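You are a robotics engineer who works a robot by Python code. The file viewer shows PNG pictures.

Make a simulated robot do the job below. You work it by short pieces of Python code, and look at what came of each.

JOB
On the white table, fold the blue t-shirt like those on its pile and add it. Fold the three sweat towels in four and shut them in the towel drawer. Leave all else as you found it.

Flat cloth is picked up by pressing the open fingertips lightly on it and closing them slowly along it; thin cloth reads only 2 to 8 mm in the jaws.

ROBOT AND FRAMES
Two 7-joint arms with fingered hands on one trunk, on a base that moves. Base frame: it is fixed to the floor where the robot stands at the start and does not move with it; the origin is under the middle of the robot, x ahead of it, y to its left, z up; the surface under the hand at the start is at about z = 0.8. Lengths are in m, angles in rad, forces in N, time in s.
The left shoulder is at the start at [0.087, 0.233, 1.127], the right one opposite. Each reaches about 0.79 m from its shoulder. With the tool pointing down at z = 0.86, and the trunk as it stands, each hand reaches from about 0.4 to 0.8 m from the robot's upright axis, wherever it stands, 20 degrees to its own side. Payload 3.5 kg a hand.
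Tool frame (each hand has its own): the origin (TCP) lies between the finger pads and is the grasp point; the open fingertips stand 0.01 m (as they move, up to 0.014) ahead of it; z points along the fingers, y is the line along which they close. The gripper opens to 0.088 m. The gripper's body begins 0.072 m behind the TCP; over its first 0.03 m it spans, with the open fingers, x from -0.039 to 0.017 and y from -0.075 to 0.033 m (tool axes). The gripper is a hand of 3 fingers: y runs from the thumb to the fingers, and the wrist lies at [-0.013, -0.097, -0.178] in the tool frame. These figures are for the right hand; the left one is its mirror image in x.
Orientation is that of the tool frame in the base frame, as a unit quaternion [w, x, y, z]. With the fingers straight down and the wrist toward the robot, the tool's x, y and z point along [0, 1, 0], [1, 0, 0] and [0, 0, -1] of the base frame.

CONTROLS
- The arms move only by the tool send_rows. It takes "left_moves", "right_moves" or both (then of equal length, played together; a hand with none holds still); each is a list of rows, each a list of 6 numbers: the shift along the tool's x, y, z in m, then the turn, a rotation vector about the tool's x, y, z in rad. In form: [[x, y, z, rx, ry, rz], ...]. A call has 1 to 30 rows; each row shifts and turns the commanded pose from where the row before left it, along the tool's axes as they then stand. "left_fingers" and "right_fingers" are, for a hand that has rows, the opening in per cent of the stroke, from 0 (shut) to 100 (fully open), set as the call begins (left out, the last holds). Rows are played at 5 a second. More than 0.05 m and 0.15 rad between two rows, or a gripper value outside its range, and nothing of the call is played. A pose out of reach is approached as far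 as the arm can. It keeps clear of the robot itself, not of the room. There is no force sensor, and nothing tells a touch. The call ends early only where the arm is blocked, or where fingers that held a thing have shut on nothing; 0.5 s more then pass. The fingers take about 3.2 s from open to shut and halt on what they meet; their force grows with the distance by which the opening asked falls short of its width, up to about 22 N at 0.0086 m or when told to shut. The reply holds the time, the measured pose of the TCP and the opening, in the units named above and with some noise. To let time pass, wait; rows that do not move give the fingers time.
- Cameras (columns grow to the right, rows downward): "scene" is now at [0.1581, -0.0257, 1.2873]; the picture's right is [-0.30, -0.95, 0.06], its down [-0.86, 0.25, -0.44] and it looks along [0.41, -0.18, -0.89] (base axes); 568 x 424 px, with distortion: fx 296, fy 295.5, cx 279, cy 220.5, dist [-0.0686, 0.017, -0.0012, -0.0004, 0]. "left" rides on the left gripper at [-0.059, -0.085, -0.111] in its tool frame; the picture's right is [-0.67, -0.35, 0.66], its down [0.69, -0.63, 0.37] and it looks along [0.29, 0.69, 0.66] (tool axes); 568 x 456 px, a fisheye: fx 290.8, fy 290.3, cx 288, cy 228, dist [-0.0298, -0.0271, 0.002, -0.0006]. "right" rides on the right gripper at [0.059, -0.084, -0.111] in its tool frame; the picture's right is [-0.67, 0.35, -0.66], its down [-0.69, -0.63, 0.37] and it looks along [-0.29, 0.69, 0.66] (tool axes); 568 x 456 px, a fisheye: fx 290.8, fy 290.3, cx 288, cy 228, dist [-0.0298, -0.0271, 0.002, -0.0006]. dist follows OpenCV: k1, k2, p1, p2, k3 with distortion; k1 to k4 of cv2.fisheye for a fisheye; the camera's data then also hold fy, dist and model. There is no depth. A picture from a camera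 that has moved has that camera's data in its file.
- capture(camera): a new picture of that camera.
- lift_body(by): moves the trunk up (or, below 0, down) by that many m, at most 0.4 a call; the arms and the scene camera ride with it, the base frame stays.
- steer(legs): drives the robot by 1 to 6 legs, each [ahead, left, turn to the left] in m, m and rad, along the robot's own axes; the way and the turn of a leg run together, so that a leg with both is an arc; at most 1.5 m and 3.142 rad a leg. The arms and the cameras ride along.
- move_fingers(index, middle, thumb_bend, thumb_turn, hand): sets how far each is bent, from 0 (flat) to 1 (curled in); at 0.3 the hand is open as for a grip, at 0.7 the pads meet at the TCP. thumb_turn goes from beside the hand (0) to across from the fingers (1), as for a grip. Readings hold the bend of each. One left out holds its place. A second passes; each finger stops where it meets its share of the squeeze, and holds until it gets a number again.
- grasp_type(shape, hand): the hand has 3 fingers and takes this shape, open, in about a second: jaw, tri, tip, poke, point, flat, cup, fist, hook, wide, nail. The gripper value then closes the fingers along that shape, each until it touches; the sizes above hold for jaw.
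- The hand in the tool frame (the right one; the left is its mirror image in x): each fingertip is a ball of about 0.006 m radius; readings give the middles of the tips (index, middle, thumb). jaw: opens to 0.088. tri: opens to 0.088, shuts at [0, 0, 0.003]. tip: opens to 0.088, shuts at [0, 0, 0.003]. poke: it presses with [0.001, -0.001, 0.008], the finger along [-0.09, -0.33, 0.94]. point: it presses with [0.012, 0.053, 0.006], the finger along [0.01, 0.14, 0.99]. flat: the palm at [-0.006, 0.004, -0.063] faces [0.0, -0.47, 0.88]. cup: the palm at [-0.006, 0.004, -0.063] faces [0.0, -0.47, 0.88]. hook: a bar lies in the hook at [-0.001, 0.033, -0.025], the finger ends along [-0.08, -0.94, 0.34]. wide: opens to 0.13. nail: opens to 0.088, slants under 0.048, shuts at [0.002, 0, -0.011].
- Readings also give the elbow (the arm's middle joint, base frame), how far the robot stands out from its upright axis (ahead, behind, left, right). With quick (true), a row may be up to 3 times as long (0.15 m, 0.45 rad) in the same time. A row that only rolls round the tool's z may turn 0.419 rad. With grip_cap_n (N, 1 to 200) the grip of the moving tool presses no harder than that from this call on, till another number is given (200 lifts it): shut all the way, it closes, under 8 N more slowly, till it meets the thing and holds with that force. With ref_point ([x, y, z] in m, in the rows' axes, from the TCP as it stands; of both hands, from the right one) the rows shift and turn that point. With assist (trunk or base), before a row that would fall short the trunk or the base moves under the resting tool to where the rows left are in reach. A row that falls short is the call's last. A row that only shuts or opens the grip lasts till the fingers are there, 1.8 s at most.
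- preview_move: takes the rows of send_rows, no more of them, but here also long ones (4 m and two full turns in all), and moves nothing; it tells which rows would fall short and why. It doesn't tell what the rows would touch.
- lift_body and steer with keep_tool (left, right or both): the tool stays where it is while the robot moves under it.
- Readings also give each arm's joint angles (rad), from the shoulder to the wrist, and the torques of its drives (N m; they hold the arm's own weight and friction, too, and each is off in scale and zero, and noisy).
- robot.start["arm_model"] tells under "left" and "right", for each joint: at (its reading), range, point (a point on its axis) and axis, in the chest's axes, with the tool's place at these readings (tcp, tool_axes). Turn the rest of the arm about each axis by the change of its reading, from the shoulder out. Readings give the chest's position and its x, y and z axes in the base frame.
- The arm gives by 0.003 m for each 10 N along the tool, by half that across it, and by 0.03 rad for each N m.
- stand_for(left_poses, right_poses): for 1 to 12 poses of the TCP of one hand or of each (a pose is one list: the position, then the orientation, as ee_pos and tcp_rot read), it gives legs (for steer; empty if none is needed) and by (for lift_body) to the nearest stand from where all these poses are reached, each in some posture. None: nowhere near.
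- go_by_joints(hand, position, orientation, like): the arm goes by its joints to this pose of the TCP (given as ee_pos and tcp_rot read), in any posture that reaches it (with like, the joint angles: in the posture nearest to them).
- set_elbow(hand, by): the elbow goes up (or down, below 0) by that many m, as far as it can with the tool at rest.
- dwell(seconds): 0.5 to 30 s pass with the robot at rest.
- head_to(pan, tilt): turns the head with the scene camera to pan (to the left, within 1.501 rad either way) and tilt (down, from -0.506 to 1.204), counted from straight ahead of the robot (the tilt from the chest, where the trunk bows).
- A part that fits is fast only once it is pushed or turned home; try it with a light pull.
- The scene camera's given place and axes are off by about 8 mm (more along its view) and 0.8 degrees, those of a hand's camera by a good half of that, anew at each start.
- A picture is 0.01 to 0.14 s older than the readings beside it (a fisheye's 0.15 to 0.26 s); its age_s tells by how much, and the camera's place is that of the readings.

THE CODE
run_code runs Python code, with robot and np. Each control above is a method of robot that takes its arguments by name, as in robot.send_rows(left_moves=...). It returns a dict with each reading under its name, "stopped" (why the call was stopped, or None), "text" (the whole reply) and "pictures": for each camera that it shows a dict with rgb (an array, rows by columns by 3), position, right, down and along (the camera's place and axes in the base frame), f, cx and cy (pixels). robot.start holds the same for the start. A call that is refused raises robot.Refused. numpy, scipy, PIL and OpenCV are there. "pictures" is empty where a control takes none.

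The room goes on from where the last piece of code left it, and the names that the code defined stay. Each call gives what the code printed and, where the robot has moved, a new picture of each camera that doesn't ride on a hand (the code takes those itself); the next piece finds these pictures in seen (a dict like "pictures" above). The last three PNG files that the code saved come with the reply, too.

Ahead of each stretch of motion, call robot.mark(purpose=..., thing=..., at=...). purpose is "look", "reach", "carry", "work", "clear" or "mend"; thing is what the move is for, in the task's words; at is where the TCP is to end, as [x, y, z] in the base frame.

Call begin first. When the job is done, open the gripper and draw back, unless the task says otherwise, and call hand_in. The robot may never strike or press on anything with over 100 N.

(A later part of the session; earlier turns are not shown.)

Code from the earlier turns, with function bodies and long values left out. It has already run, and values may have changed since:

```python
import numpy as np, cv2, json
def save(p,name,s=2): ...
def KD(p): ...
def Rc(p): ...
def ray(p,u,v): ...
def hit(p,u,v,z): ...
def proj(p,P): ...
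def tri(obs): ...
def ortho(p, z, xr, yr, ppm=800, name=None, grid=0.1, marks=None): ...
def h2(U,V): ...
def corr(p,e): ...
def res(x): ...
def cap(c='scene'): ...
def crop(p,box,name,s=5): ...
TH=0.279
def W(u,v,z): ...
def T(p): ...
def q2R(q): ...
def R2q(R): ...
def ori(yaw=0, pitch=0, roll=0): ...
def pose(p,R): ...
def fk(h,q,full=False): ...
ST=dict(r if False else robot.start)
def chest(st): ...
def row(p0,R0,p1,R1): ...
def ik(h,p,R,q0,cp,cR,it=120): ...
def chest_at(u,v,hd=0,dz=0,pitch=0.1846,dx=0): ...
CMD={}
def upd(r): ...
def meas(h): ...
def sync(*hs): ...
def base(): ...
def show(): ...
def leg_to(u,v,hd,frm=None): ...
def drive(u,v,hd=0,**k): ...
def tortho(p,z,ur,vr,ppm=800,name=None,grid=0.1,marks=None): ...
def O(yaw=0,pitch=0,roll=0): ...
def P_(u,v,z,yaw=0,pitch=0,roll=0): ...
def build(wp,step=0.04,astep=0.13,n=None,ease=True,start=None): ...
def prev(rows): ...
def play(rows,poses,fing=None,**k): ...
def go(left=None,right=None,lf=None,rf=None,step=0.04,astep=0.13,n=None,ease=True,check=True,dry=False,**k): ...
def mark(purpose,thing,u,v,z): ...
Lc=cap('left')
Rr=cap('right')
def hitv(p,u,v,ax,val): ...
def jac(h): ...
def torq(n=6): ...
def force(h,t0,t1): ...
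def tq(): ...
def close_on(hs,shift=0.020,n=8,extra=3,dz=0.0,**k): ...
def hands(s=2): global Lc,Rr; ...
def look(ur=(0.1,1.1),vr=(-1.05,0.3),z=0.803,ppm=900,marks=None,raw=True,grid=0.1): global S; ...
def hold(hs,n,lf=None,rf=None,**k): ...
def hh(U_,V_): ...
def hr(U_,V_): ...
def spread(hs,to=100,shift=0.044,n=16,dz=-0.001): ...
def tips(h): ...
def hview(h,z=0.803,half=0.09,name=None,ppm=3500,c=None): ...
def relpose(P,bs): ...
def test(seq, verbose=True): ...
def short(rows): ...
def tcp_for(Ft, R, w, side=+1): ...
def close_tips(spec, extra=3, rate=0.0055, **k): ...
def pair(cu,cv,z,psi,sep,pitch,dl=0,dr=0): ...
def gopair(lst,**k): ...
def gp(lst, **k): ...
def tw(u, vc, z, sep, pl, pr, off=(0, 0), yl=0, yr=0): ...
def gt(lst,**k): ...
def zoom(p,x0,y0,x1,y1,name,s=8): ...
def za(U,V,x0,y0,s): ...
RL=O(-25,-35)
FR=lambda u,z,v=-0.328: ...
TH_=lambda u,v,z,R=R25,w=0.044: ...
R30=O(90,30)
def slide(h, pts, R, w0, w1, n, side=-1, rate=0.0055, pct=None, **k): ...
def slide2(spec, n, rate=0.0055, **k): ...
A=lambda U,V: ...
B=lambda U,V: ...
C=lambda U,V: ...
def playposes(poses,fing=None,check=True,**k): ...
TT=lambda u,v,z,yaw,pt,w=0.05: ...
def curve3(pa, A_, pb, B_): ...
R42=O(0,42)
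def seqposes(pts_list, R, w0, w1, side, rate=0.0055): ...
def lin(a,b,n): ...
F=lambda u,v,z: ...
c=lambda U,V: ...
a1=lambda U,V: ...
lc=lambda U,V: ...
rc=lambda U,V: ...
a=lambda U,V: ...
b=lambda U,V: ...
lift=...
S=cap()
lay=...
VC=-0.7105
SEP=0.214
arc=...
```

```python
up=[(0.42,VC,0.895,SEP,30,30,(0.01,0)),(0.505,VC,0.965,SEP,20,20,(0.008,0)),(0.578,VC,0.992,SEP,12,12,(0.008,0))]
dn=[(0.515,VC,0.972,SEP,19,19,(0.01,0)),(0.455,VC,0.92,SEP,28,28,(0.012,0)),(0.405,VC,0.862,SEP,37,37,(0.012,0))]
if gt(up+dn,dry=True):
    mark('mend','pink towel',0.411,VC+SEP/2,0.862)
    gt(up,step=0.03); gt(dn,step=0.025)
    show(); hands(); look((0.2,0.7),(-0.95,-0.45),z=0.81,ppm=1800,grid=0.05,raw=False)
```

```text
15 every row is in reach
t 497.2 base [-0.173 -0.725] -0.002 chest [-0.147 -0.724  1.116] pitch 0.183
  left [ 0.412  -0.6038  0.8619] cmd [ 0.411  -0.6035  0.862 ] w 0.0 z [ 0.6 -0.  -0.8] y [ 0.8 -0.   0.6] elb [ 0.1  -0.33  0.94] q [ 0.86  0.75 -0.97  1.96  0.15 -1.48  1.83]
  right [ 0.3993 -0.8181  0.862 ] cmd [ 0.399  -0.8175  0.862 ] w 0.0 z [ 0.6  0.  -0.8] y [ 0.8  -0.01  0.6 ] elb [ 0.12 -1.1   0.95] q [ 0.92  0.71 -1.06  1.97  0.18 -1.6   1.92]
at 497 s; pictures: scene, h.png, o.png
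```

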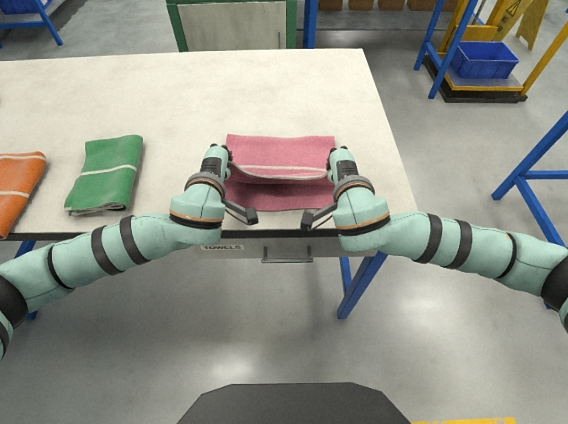

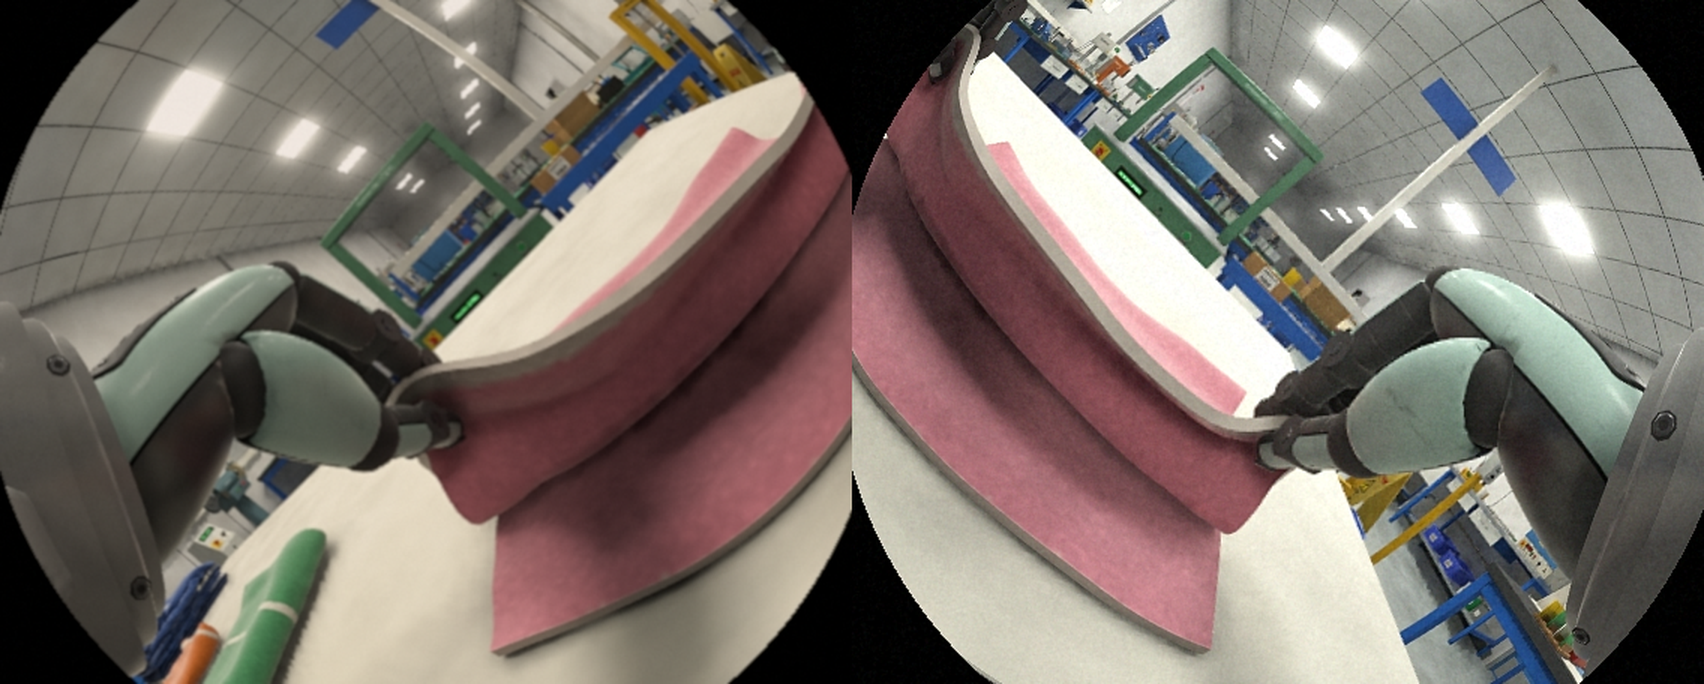

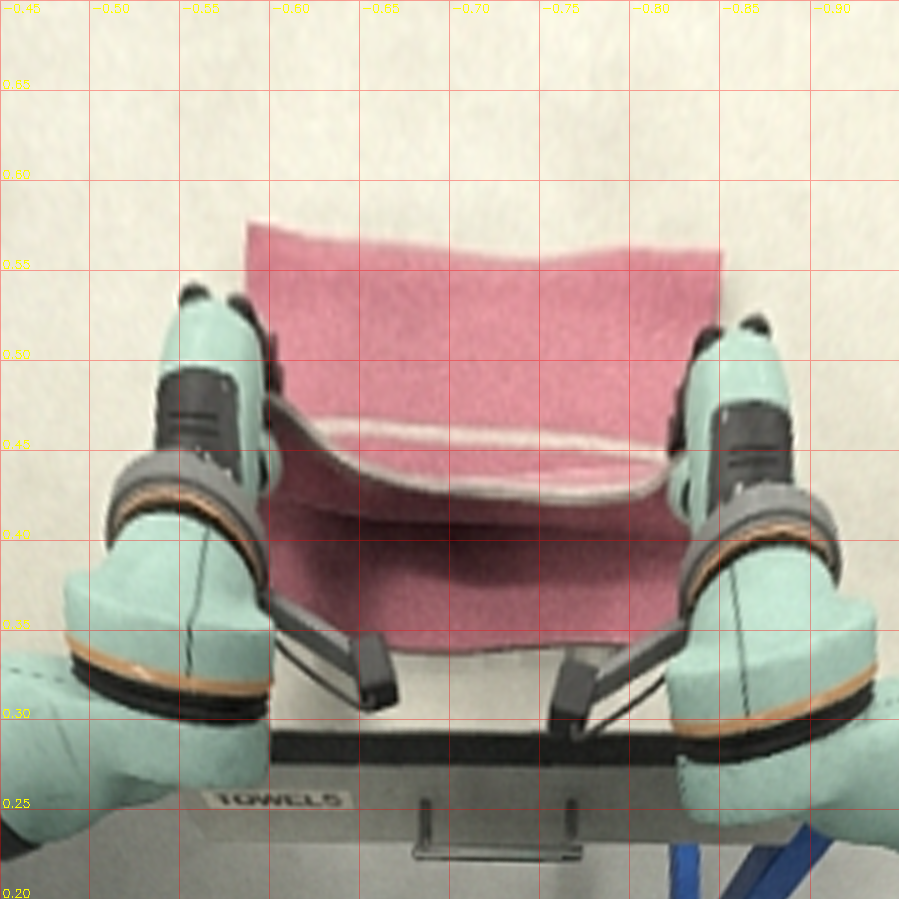

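```python
mark('work','pink towel',0.38,VC+SEP/2,0.828)
gt([(0.386,VC,0.842,SEP,40,40,(0.012,0)),(0.374,VC,0.828,SEP,42,42,(0.012,0))],n=4)
tl=tips('left')[2]; tr=tips('right')[2]; print(tl,tr)
vl=VC+SEP/2; vr=VC-SEP/2
pl=lin((0.377,vl,0.8215),(0.375,vl,0.820),7)+lin((0.375,vl,0.820),(0.325,vl,0.819),7)
pr=lin((0.365,vr,0.8215),(0.363,vr,0.820),7)+lin((0.363,vr,0.820),(0.313,vr,0.819),7)
mark('clear','pink towel',0.345,vl,0.838)
r=playposes({'left':seqposes(pl,R42,0.002,0.04,-1),'right':seqposes(pr,R42,0.002,0.04,-1)},{'left':45,'right':45})
show(); hands(); look((0.2,0.7),(-0.95,-0.45),z=0.81,ppm=1800,grid=0.05,raw=False)
```

```text
[ 0.3807 -0.6058  0.8262] [ 0.3652 -0.8191  0.8194]
t 501.9 base [-0.173 -0.725] -0.002 chest [-0.147 -0.724  1.115] pitch 0.183
  left [ 0.343  -0.6032  0.8391] cmd [ 0.3423 -0.6035  0.8386] w 0.0404 z [ 0.67 -0.   -0.74] y [ 0.74 -0.    0.67] elb [ 0.06 -0.32  0.91] q [ 0.68  0.76 -1.04  2.12 -0.1  -1.58  1.93]
  right [ 0.3311 -0.8177  0.8385] cmd [ 0.3303 -0.8175  0.8386] w 0.04 z [ 0.67  0.   -0.74] y [ 0.74 -0.01  0.67] elb [ 0.08 -1.11  0.91] q [ 0.75  0.7  -1.15  2.12 -0.06 -1.73  2.02]
at 502 s; pictures: scene, h.png, o.png
```

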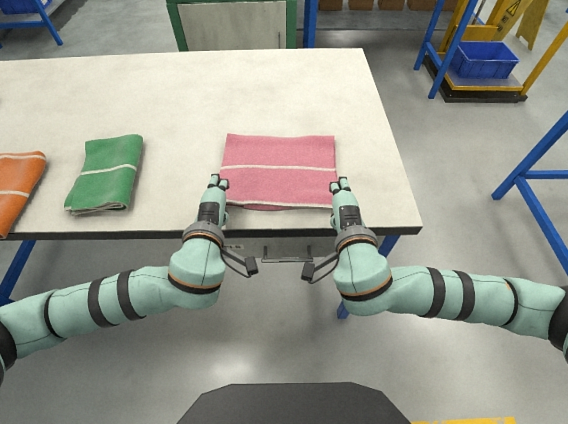

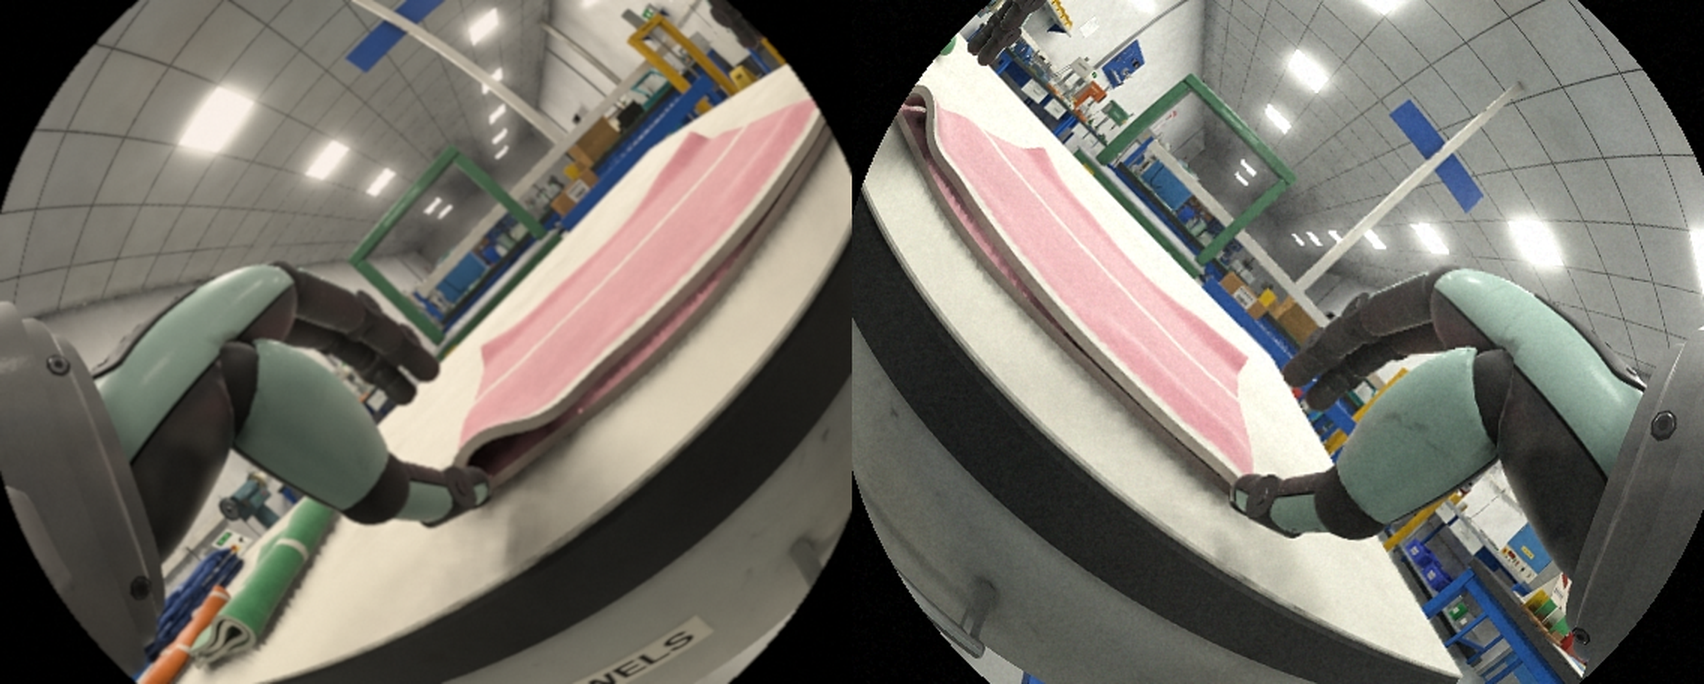

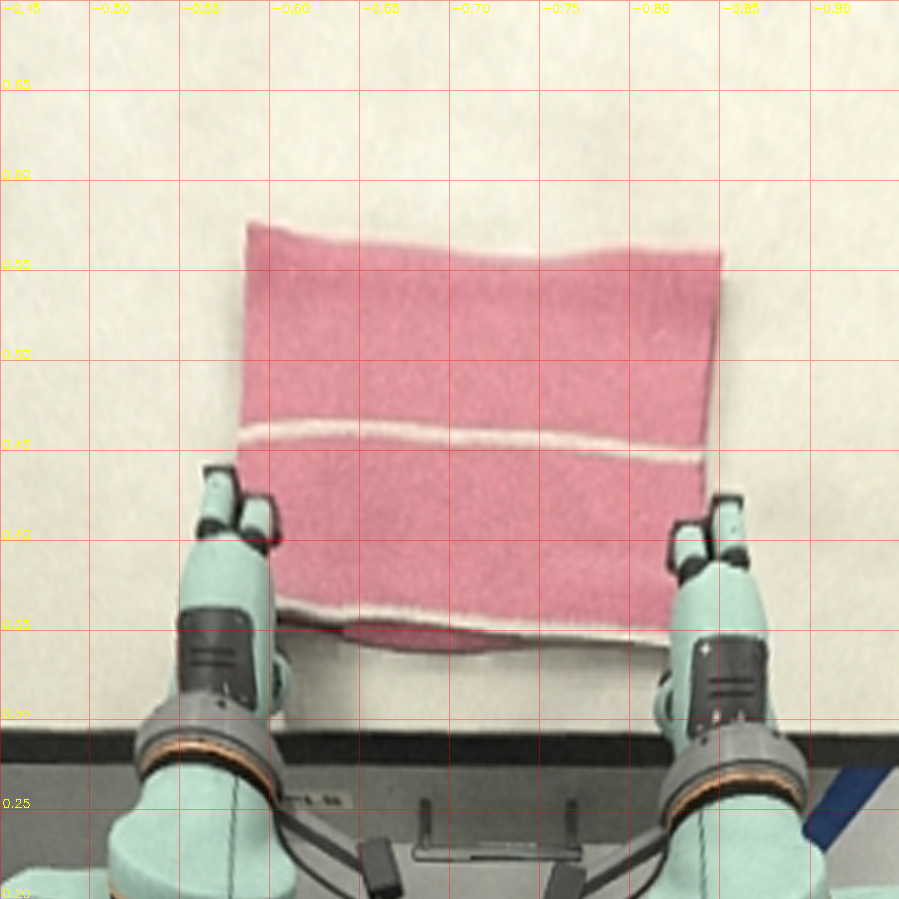

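```python
import linecache
crop(Lc,(270,250,400,350),'a.png',7); crop(Rr,(20,35,130,145),'b.png',7)
ks=sorted([k for k in linecache.cache if k.startswith('code')],key=lambda s:int(s[4:]) if s[4:].isdigit() else 0)
print(ks[-50:])
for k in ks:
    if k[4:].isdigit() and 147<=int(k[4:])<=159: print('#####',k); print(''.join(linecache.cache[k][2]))
```

```text
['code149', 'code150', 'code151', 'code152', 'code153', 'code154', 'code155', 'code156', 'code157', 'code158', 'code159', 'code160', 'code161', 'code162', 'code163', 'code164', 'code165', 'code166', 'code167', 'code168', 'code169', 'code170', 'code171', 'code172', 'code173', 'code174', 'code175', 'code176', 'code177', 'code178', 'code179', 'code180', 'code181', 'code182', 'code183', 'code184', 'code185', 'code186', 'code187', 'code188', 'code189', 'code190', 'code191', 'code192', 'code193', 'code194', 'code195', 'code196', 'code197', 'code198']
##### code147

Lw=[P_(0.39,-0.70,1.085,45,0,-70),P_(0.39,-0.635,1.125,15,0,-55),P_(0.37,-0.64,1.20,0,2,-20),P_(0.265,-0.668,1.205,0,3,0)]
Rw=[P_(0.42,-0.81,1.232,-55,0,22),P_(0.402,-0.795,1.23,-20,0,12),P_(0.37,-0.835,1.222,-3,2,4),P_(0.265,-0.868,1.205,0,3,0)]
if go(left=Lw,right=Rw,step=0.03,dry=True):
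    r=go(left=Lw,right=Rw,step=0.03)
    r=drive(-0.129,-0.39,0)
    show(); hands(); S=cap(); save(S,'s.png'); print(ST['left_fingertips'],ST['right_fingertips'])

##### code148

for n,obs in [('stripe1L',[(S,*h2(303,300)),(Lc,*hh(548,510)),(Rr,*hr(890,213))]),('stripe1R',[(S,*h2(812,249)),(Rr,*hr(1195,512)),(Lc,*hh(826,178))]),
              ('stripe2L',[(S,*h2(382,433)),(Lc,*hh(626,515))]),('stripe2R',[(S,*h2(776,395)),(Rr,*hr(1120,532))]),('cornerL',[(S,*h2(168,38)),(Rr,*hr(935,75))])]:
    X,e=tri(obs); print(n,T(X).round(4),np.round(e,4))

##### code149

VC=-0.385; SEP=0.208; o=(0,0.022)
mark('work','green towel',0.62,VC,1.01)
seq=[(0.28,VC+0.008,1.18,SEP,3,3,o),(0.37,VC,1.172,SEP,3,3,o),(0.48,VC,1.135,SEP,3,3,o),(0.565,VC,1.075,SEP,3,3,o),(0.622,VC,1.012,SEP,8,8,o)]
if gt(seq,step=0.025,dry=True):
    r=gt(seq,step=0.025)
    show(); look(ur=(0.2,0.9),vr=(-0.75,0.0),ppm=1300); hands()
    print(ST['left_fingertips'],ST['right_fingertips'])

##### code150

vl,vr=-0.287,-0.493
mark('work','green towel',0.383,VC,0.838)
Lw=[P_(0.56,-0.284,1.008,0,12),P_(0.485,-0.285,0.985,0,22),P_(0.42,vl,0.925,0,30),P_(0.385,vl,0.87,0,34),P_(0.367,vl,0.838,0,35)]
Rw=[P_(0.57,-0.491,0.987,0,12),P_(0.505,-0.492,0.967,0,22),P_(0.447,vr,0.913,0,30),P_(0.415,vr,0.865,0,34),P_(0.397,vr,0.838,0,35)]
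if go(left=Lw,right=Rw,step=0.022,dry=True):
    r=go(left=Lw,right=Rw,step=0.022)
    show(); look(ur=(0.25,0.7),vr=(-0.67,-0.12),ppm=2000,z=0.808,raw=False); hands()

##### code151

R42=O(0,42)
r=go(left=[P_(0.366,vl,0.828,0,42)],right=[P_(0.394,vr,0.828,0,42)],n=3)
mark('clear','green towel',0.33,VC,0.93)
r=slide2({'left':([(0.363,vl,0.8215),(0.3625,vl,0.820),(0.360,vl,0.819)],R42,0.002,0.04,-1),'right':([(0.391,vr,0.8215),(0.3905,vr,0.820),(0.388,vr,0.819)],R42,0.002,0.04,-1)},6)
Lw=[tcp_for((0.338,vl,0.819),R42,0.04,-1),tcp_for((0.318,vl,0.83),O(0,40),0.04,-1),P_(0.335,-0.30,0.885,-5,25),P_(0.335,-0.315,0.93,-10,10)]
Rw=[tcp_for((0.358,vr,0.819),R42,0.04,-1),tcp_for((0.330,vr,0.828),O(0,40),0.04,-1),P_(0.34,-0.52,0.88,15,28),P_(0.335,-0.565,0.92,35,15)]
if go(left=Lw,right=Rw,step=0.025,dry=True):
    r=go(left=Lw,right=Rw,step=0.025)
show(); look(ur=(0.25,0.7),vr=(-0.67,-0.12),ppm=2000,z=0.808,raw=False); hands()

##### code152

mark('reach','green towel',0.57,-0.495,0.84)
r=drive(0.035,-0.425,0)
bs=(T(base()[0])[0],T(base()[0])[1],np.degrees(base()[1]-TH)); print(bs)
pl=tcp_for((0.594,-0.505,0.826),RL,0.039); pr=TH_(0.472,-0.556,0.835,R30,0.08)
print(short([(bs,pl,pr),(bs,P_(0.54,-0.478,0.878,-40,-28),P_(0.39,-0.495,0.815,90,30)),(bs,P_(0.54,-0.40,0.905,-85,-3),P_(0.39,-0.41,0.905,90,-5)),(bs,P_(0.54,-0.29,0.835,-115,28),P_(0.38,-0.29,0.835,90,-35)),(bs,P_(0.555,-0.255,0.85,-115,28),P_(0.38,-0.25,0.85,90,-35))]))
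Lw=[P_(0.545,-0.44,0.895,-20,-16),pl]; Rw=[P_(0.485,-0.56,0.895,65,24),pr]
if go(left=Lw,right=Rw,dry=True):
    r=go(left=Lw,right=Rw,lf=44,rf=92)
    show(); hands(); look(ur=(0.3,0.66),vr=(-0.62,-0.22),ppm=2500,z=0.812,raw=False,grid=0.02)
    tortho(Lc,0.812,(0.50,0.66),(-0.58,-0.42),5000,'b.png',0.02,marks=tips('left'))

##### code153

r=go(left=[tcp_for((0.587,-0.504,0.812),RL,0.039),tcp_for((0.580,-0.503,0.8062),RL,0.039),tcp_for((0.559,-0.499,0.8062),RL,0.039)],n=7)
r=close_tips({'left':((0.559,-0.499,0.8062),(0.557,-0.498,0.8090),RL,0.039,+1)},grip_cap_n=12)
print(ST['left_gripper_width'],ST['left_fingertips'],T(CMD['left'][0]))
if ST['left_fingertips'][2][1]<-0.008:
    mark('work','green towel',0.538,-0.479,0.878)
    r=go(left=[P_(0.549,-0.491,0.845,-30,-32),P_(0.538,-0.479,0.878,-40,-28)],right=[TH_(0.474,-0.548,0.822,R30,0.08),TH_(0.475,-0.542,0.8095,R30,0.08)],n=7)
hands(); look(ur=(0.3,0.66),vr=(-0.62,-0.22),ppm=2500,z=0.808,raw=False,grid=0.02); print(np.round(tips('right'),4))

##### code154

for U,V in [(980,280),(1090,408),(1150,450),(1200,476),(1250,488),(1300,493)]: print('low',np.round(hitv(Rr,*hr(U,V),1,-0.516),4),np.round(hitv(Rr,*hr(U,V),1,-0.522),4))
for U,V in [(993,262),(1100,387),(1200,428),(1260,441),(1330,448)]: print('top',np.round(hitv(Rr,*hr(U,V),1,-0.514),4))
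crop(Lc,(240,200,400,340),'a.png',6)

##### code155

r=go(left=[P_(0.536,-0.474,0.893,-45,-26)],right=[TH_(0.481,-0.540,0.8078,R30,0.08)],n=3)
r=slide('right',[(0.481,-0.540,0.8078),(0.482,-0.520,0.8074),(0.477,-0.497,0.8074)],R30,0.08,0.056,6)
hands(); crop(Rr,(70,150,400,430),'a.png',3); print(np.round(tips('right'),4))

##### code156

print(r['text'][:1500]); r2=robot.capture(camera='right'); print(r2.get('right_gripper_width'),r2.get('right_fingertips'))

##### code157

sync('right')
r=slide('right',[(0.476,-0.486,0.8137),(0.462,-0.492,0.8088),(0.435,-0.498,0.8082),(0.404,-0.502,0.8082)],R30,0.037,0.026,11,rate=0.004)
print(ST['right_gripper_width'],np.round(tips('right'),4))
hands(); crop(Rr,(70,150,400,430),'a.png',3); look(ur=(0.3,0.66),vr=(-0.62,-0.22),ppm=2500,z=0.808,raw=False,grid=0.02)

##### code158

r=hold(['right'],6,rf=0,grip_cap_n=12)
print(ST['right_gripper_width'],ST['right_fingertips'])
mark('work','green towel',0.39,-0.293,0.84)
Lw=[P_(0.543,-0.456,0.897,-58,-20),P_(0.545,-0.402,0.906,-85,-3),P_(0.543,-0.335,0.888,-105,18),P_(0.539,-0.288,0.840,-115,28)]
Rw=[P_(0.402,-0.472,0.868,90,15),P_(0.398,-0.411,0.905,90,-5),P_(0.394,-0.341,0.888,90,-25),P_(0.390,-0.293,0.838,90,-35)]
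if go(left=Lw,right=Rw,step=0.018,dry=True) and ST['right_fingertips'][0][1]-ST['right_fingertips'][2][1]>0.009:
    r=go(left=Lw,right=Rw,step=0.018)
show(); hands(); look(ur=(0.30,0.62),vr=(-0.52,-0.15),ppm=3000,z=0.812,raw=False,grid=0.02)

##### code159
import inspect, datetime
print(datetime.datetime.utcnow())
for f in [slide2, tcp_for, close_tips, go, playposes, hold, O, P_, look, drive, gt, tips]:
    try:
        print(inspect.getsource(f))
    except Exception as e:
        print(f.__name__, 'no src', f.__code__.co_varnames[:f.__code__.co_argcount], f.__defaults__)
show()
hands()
at 502 s; pictures: a.png, b.png
```

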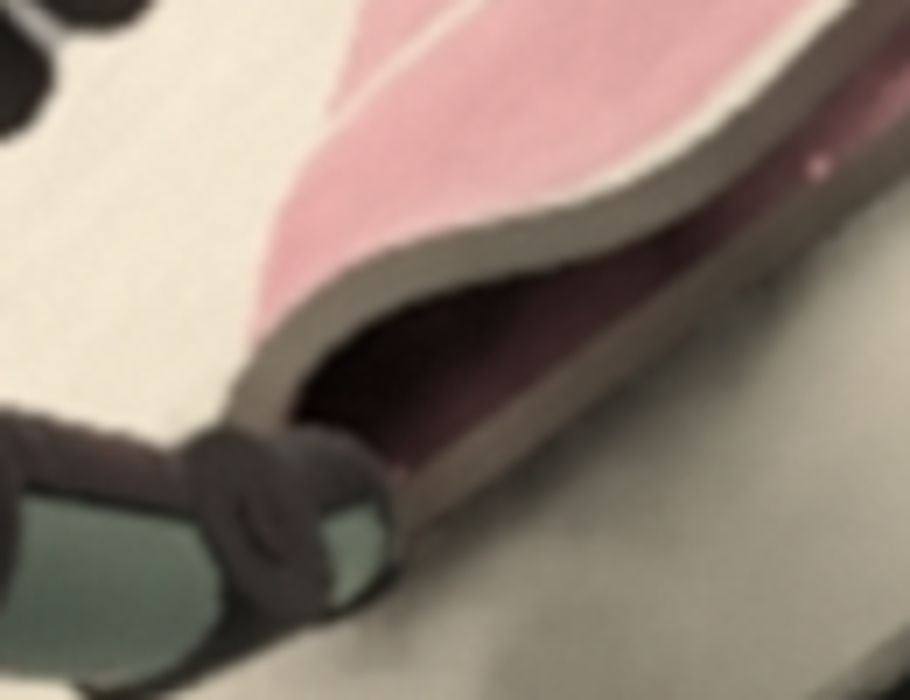

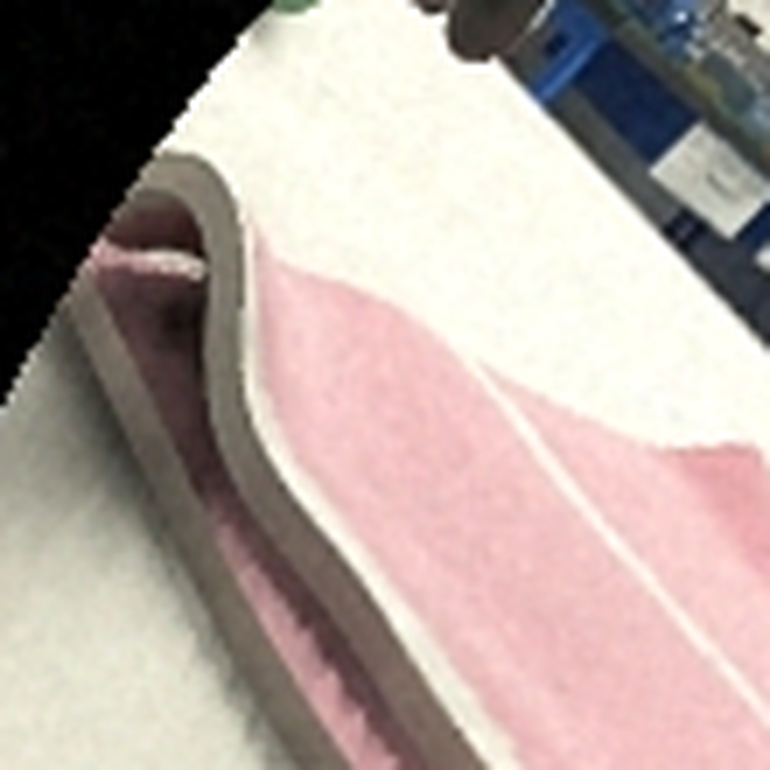

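```python
Lw=[P_(0.335,-0.62,0.885,-5,25),P_(0.33,-0.64,0.93,-10,10)]
Rw=[P_(0.332,-0.845,0.88,15,28),P_(0.30,-0.885,0.92,35,15)]
if go(left=Lw,right=Rw,step=0.03,dry=True):
    mark('clear','pink towel',0.33,-0.64,0.93)
    r=go(left=Lw,right=Rw,step=0.03)
    mark('reach','pink towel',0.56,-0.82,0.84)
    r=drive(0.028,-0.75,0); print(r['stopped'])
show(); look(ur=(0.3,0.66),vr=(-0.94,-0.54),ppm=2500,z=0.812,raw=True,grid=0.02)
```

```text
8 every row is in reach
None
t 506.3 base [ 0.027 -0.749] 0.007 chest [ 0.053 -0.749  1.116] pitch 0.18
  left [ 0.5296 -0.6628  0.9323] cmd [ 0.5296 -0.6628  0.9323] w 0.0403 z [ 0.18 -0.03 -0.98] y [ 0.97 -0.17  0.18] elb [ 0.34 -0.38  0.97] q [ 1.    0.69 -0.7   2.19  1.15 -2.05  1.7 ]
  right [ 0.5    -0.9077  0.9216] cmd [ 0.5    -0.9077  0.9216] w 0.0401 z [ 0.22  0.15 -0.96] y [0.79 0.55 0.27] elb [ 0.26 -1.25  1.13] q [ 1.2   1.44 -1.17  2.34  0.92 -0.81  1.21]
at 506 s; pictures: scene, s.png, o.png
```

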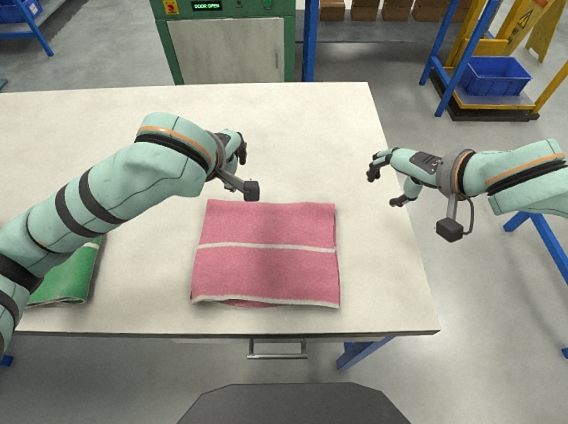

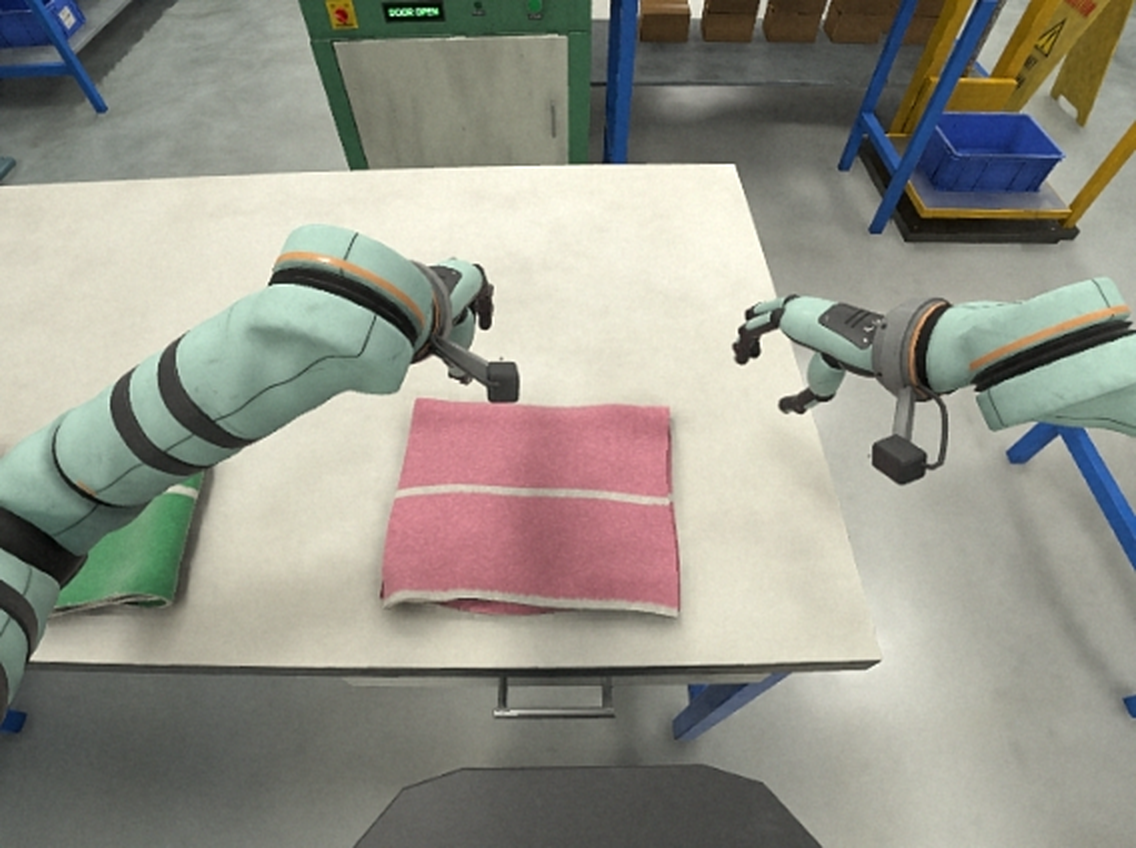

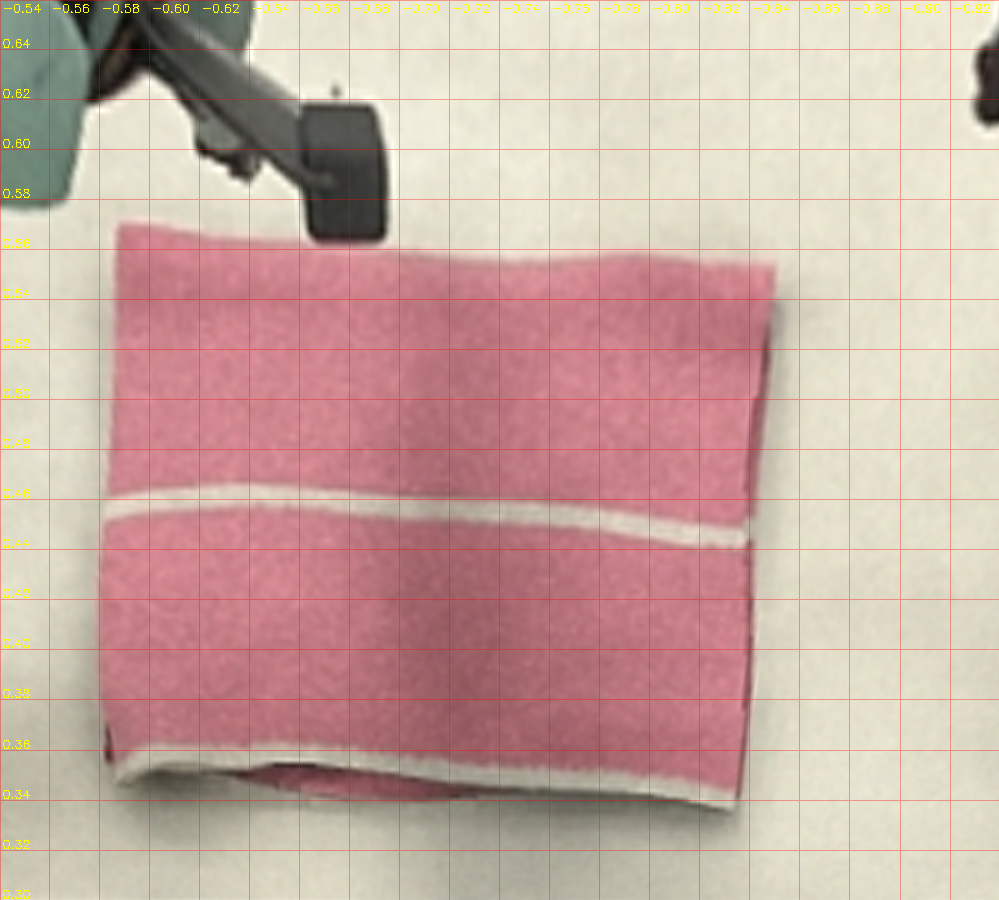

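```python
print('bench feet',hitv(S,*h2(1014,460),2,0.0),hitv(S,*h2(1130,712),2,0.0))
du,dv=-0.022,-0.331
bs=(T(base()[0])[0],T(base()[0])[1],np.degrees(base()[1]-TH)); print(bs)
pl=tcp_for((0.594+du,-0.505+dv,0.826),RL,0.039); pr=TH_(0.472+du,-0.556+dv+0.004,0.835,R30,0.08)
Q=lambda u,v,z,y,p:P_(u+du,v+dv,z,y,p)
print(short([(bs,pl,pr),(bs,Q(0.54,-0.478,0.878,-40,-28),Q(0.39,-0.495,0.815,90,30)),(bs,Q(0.54,-0.40,0.905,-85,-3),Q(0.39,-0.41,0.905,90,-5)),(bs,Q(0.54,-0.29,0.835,-115,28),Q(0.39,-0.29,0.835,90,-35)),(bs,Q(0.555,-0.255,0.85,-115,28),Q(0.39,-0.255,0.85,90,-35))]))
Lw=[Q(0.555,-0.44,0.895,-20,-16),pl]; Rw=[Q(0.485,-0.565,0.895,65,24),pr]
go(left=Lw,right=Rw,dry=True)
```

```text
bench feet [ 0.9687 -1.9343  0.    ] [ 0.346  -1.9211  0.    ]
(np.float64(0.027483247360259967), np.float64(-0.7490328504909078), np.float64(0.4010704565915734))
every row is in reach
10 every row is in reach
at 506 s; pictures: scene
```

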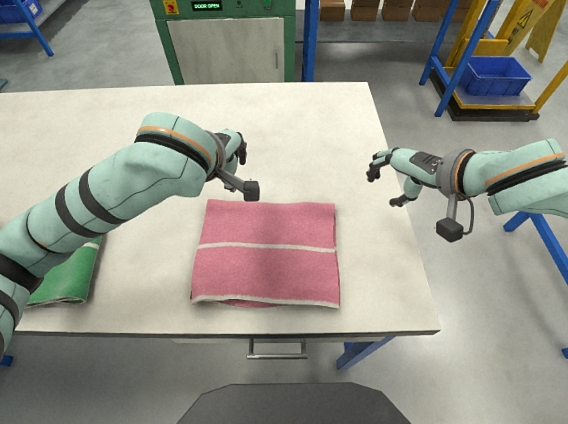

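```python
mark('reach','pink towel',0.55,-0.825,0.825)
r=go(left=Lw,right=Rw,lf=44,rf=92)
show(); hands()
tortho(Lc,0.812,(0.48,0.64),(-0.91,-0.75),5000,'b.png',0.02,marks=tips('left'))
crop(Rr,(70,100,400,400),'a.png',3); print(np.round(tips('left'),4),np.round(tips('right'),4))
```

```text
t 509.4 base [ 0.027 -0.749] 0.007 chest [ 0.056 -0.75   1.117] pitch 0.182
  left [ 0.5571 -0.8279  0.841 ] cmd [ 0.5546 -0.8279  0.8431] w 0.039 z [-0.52  0.24 -0.82] y [ 0.74 -0.35 -0.57] elb [ 0.38 -0.61  1.04] q [ 1.48  0.   -0.81  0.76  1.58 -2.    1.13]
  right [ 0.4531 -0.8452  0.8595] cmd [ 0.45   -0.8447  0.8606] w 0.0803 z [-0.01  0.5  -0.86] y [0.   0.86 0.5 ] elb [ 0.35 -1.16  1.19] q [ 1.83  1.11 -2.26  1.91  0.51  0.72  0.38]
[[ 0.5716 -0.8401  0.8233]
 [ 0.579  -0.8282  0.8236]
 [ 0.5364 -0.8186  0.8538]] [[ 0.4485 -0.8035  0.8797]
 [ 0.4624 -0.804   0.8803]
 [ 0.4537 -0.8849  0.8341]]
at 509 s; pictures: scene, h.png, b.png, a.png
```

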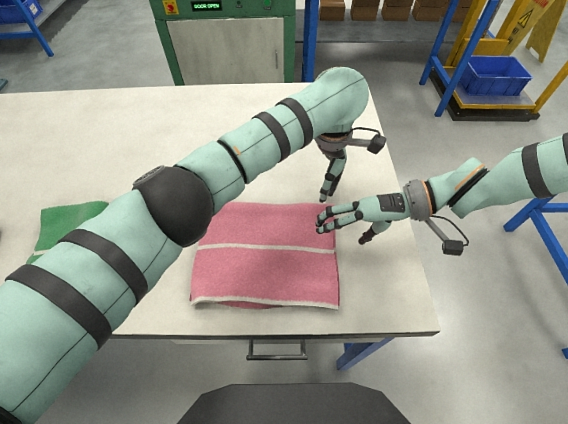

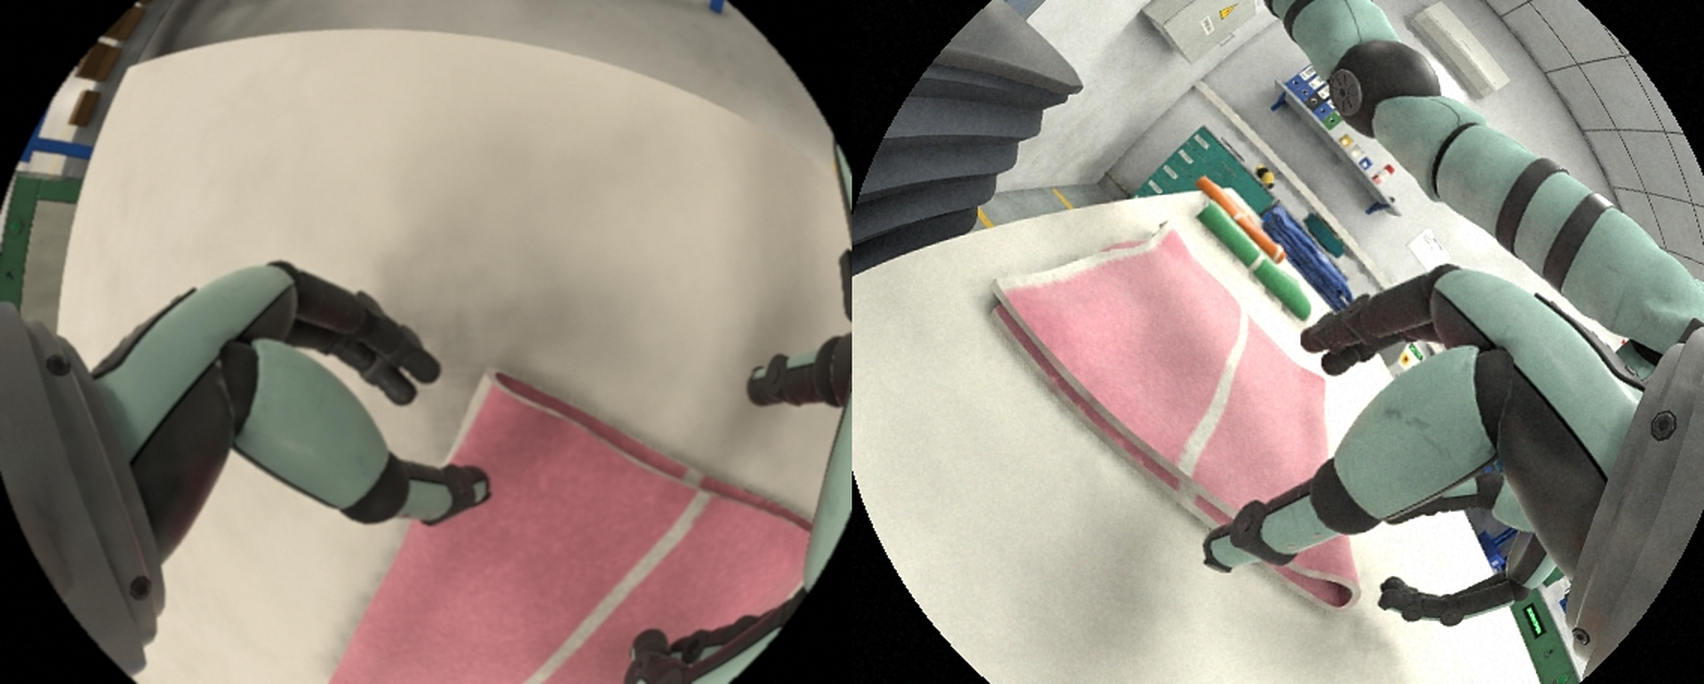

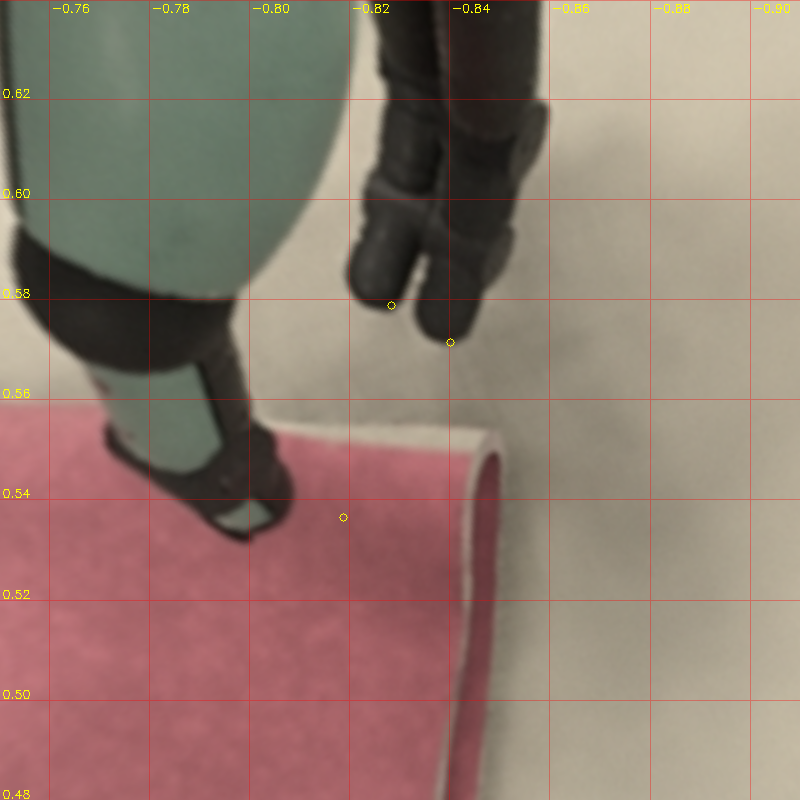

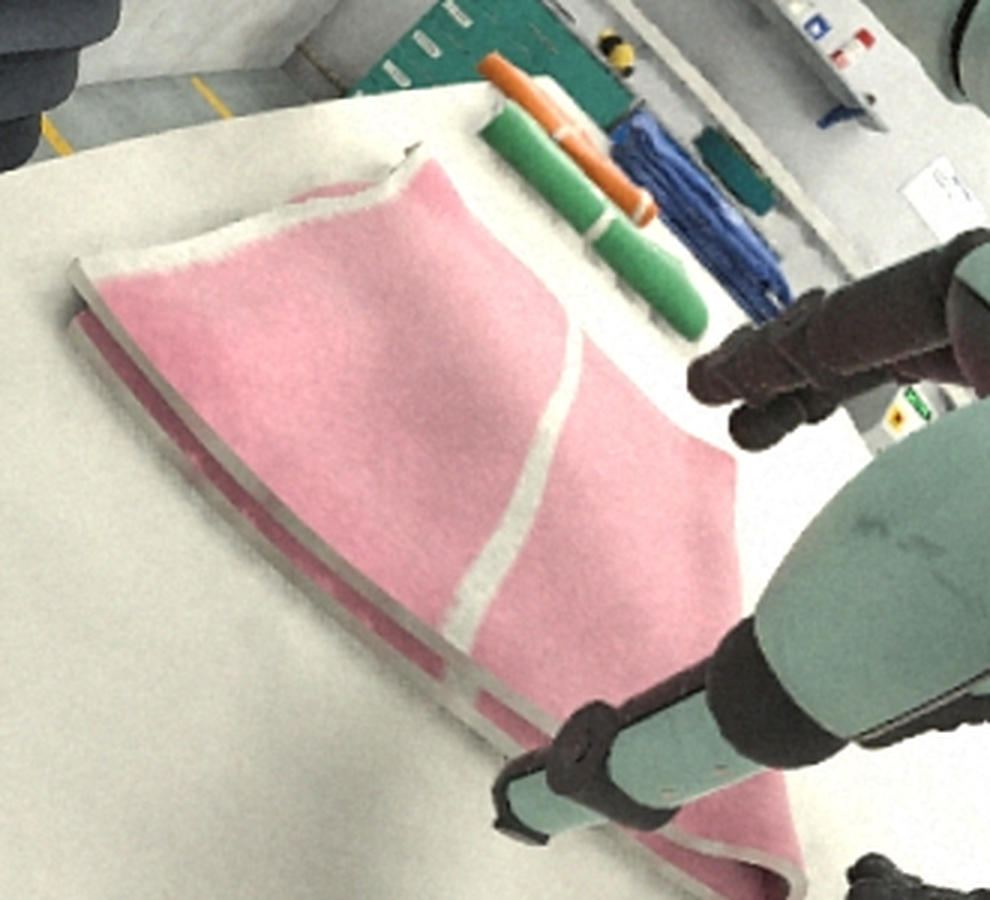

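```python
sync(); du,dv=-0.017,-0.330
F=lambda u,v,z: tcp_for((u+du,v+dv,z),RL,0.039)
r=go(left=[F(0.587,-0.504,0.812),F(0.580,-0.503,0.8062),F(0.559,-0.499,0.8062)],n=7)
r=close_tips({'left':((0.559+du,-0.499+dv,0.8062),(0.557+du,-0.498+dv,0.8090),RL,0.039,+1)},grip_cap_n=12)
print(ST['left_gripper_width'],ST['left_fingertips'],T(CMD['left'][0]))
ft=ST['left_fingertips']
if ft[0][1]-ft[2][1]>0.009:
    mark('work','pink towel',0.536+du,-0.474+dv,0.893)
    r=go(left=[Q(0.549,-0.491,0.845,-30,-32),Q(0.538,-0.479,0.878,-40,-28),Q(0.536,-0.474,0.893,-45,-26)],
         right=[TH_(0.455,-0.876,0.822,R30,0.08),TH_(0.459,-0.870,0.8105,R30,0.08),TH_(0.461,-0.866,0.8078,R30,0.08)],n=9)
show(); hands(); crop(Rr,(70,150,400,430),'a.png',3); print(np.round(tips('right'),4))
look(ur=(0.3,0.66),vr=(-0.94,-0.54),ppm=2500,z=0.808,raw=False,grid=0.02)
```

```text
0.0 [[-0.0061, 0.0032, 0.0045], [0.0093, 0.0022, 0.0035], [-0.0009, -0.0126, 0.0033]] [ 0.5364 -0.8263  0.8155]
t 515.9 base [ 0.027 -0.749] 0.007 chest [ 0.056 -0.75   1.115] pitch 0.184
  left [ 0.5184 -0.8037  0.8928] cmd [ 0.519 -0.804  0.893] w 0.0 z [-0.31  0.31 -0.9 ] y [ 0.64 -0.63 -0.44] elb [ 0.39 -0.54  1.01] q [ 1.35  0.21 -0.78  1.38  1.72 -2.19  1.15]
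  right [ 0.4613 -0.8282  0.8337] cmd [ 0.461  -0.8277  0.8334] w 0.0803 z [ 0.    0.5  -0.87] y [0.   0.87 0.5 ] elb [ 0.36 -1.15  1.16] q [ 1.74  1.04 -2.2   1.85  0.56  0.68  0.34]
[[ 0.4569 -0.7865  0.8538]
 [ 0.4708 -0.787   0.8545]
 [ 0.4618 -0.8679  0.8084]]
at 516 s; pictures: scene, h.png, a.png, o.png
```

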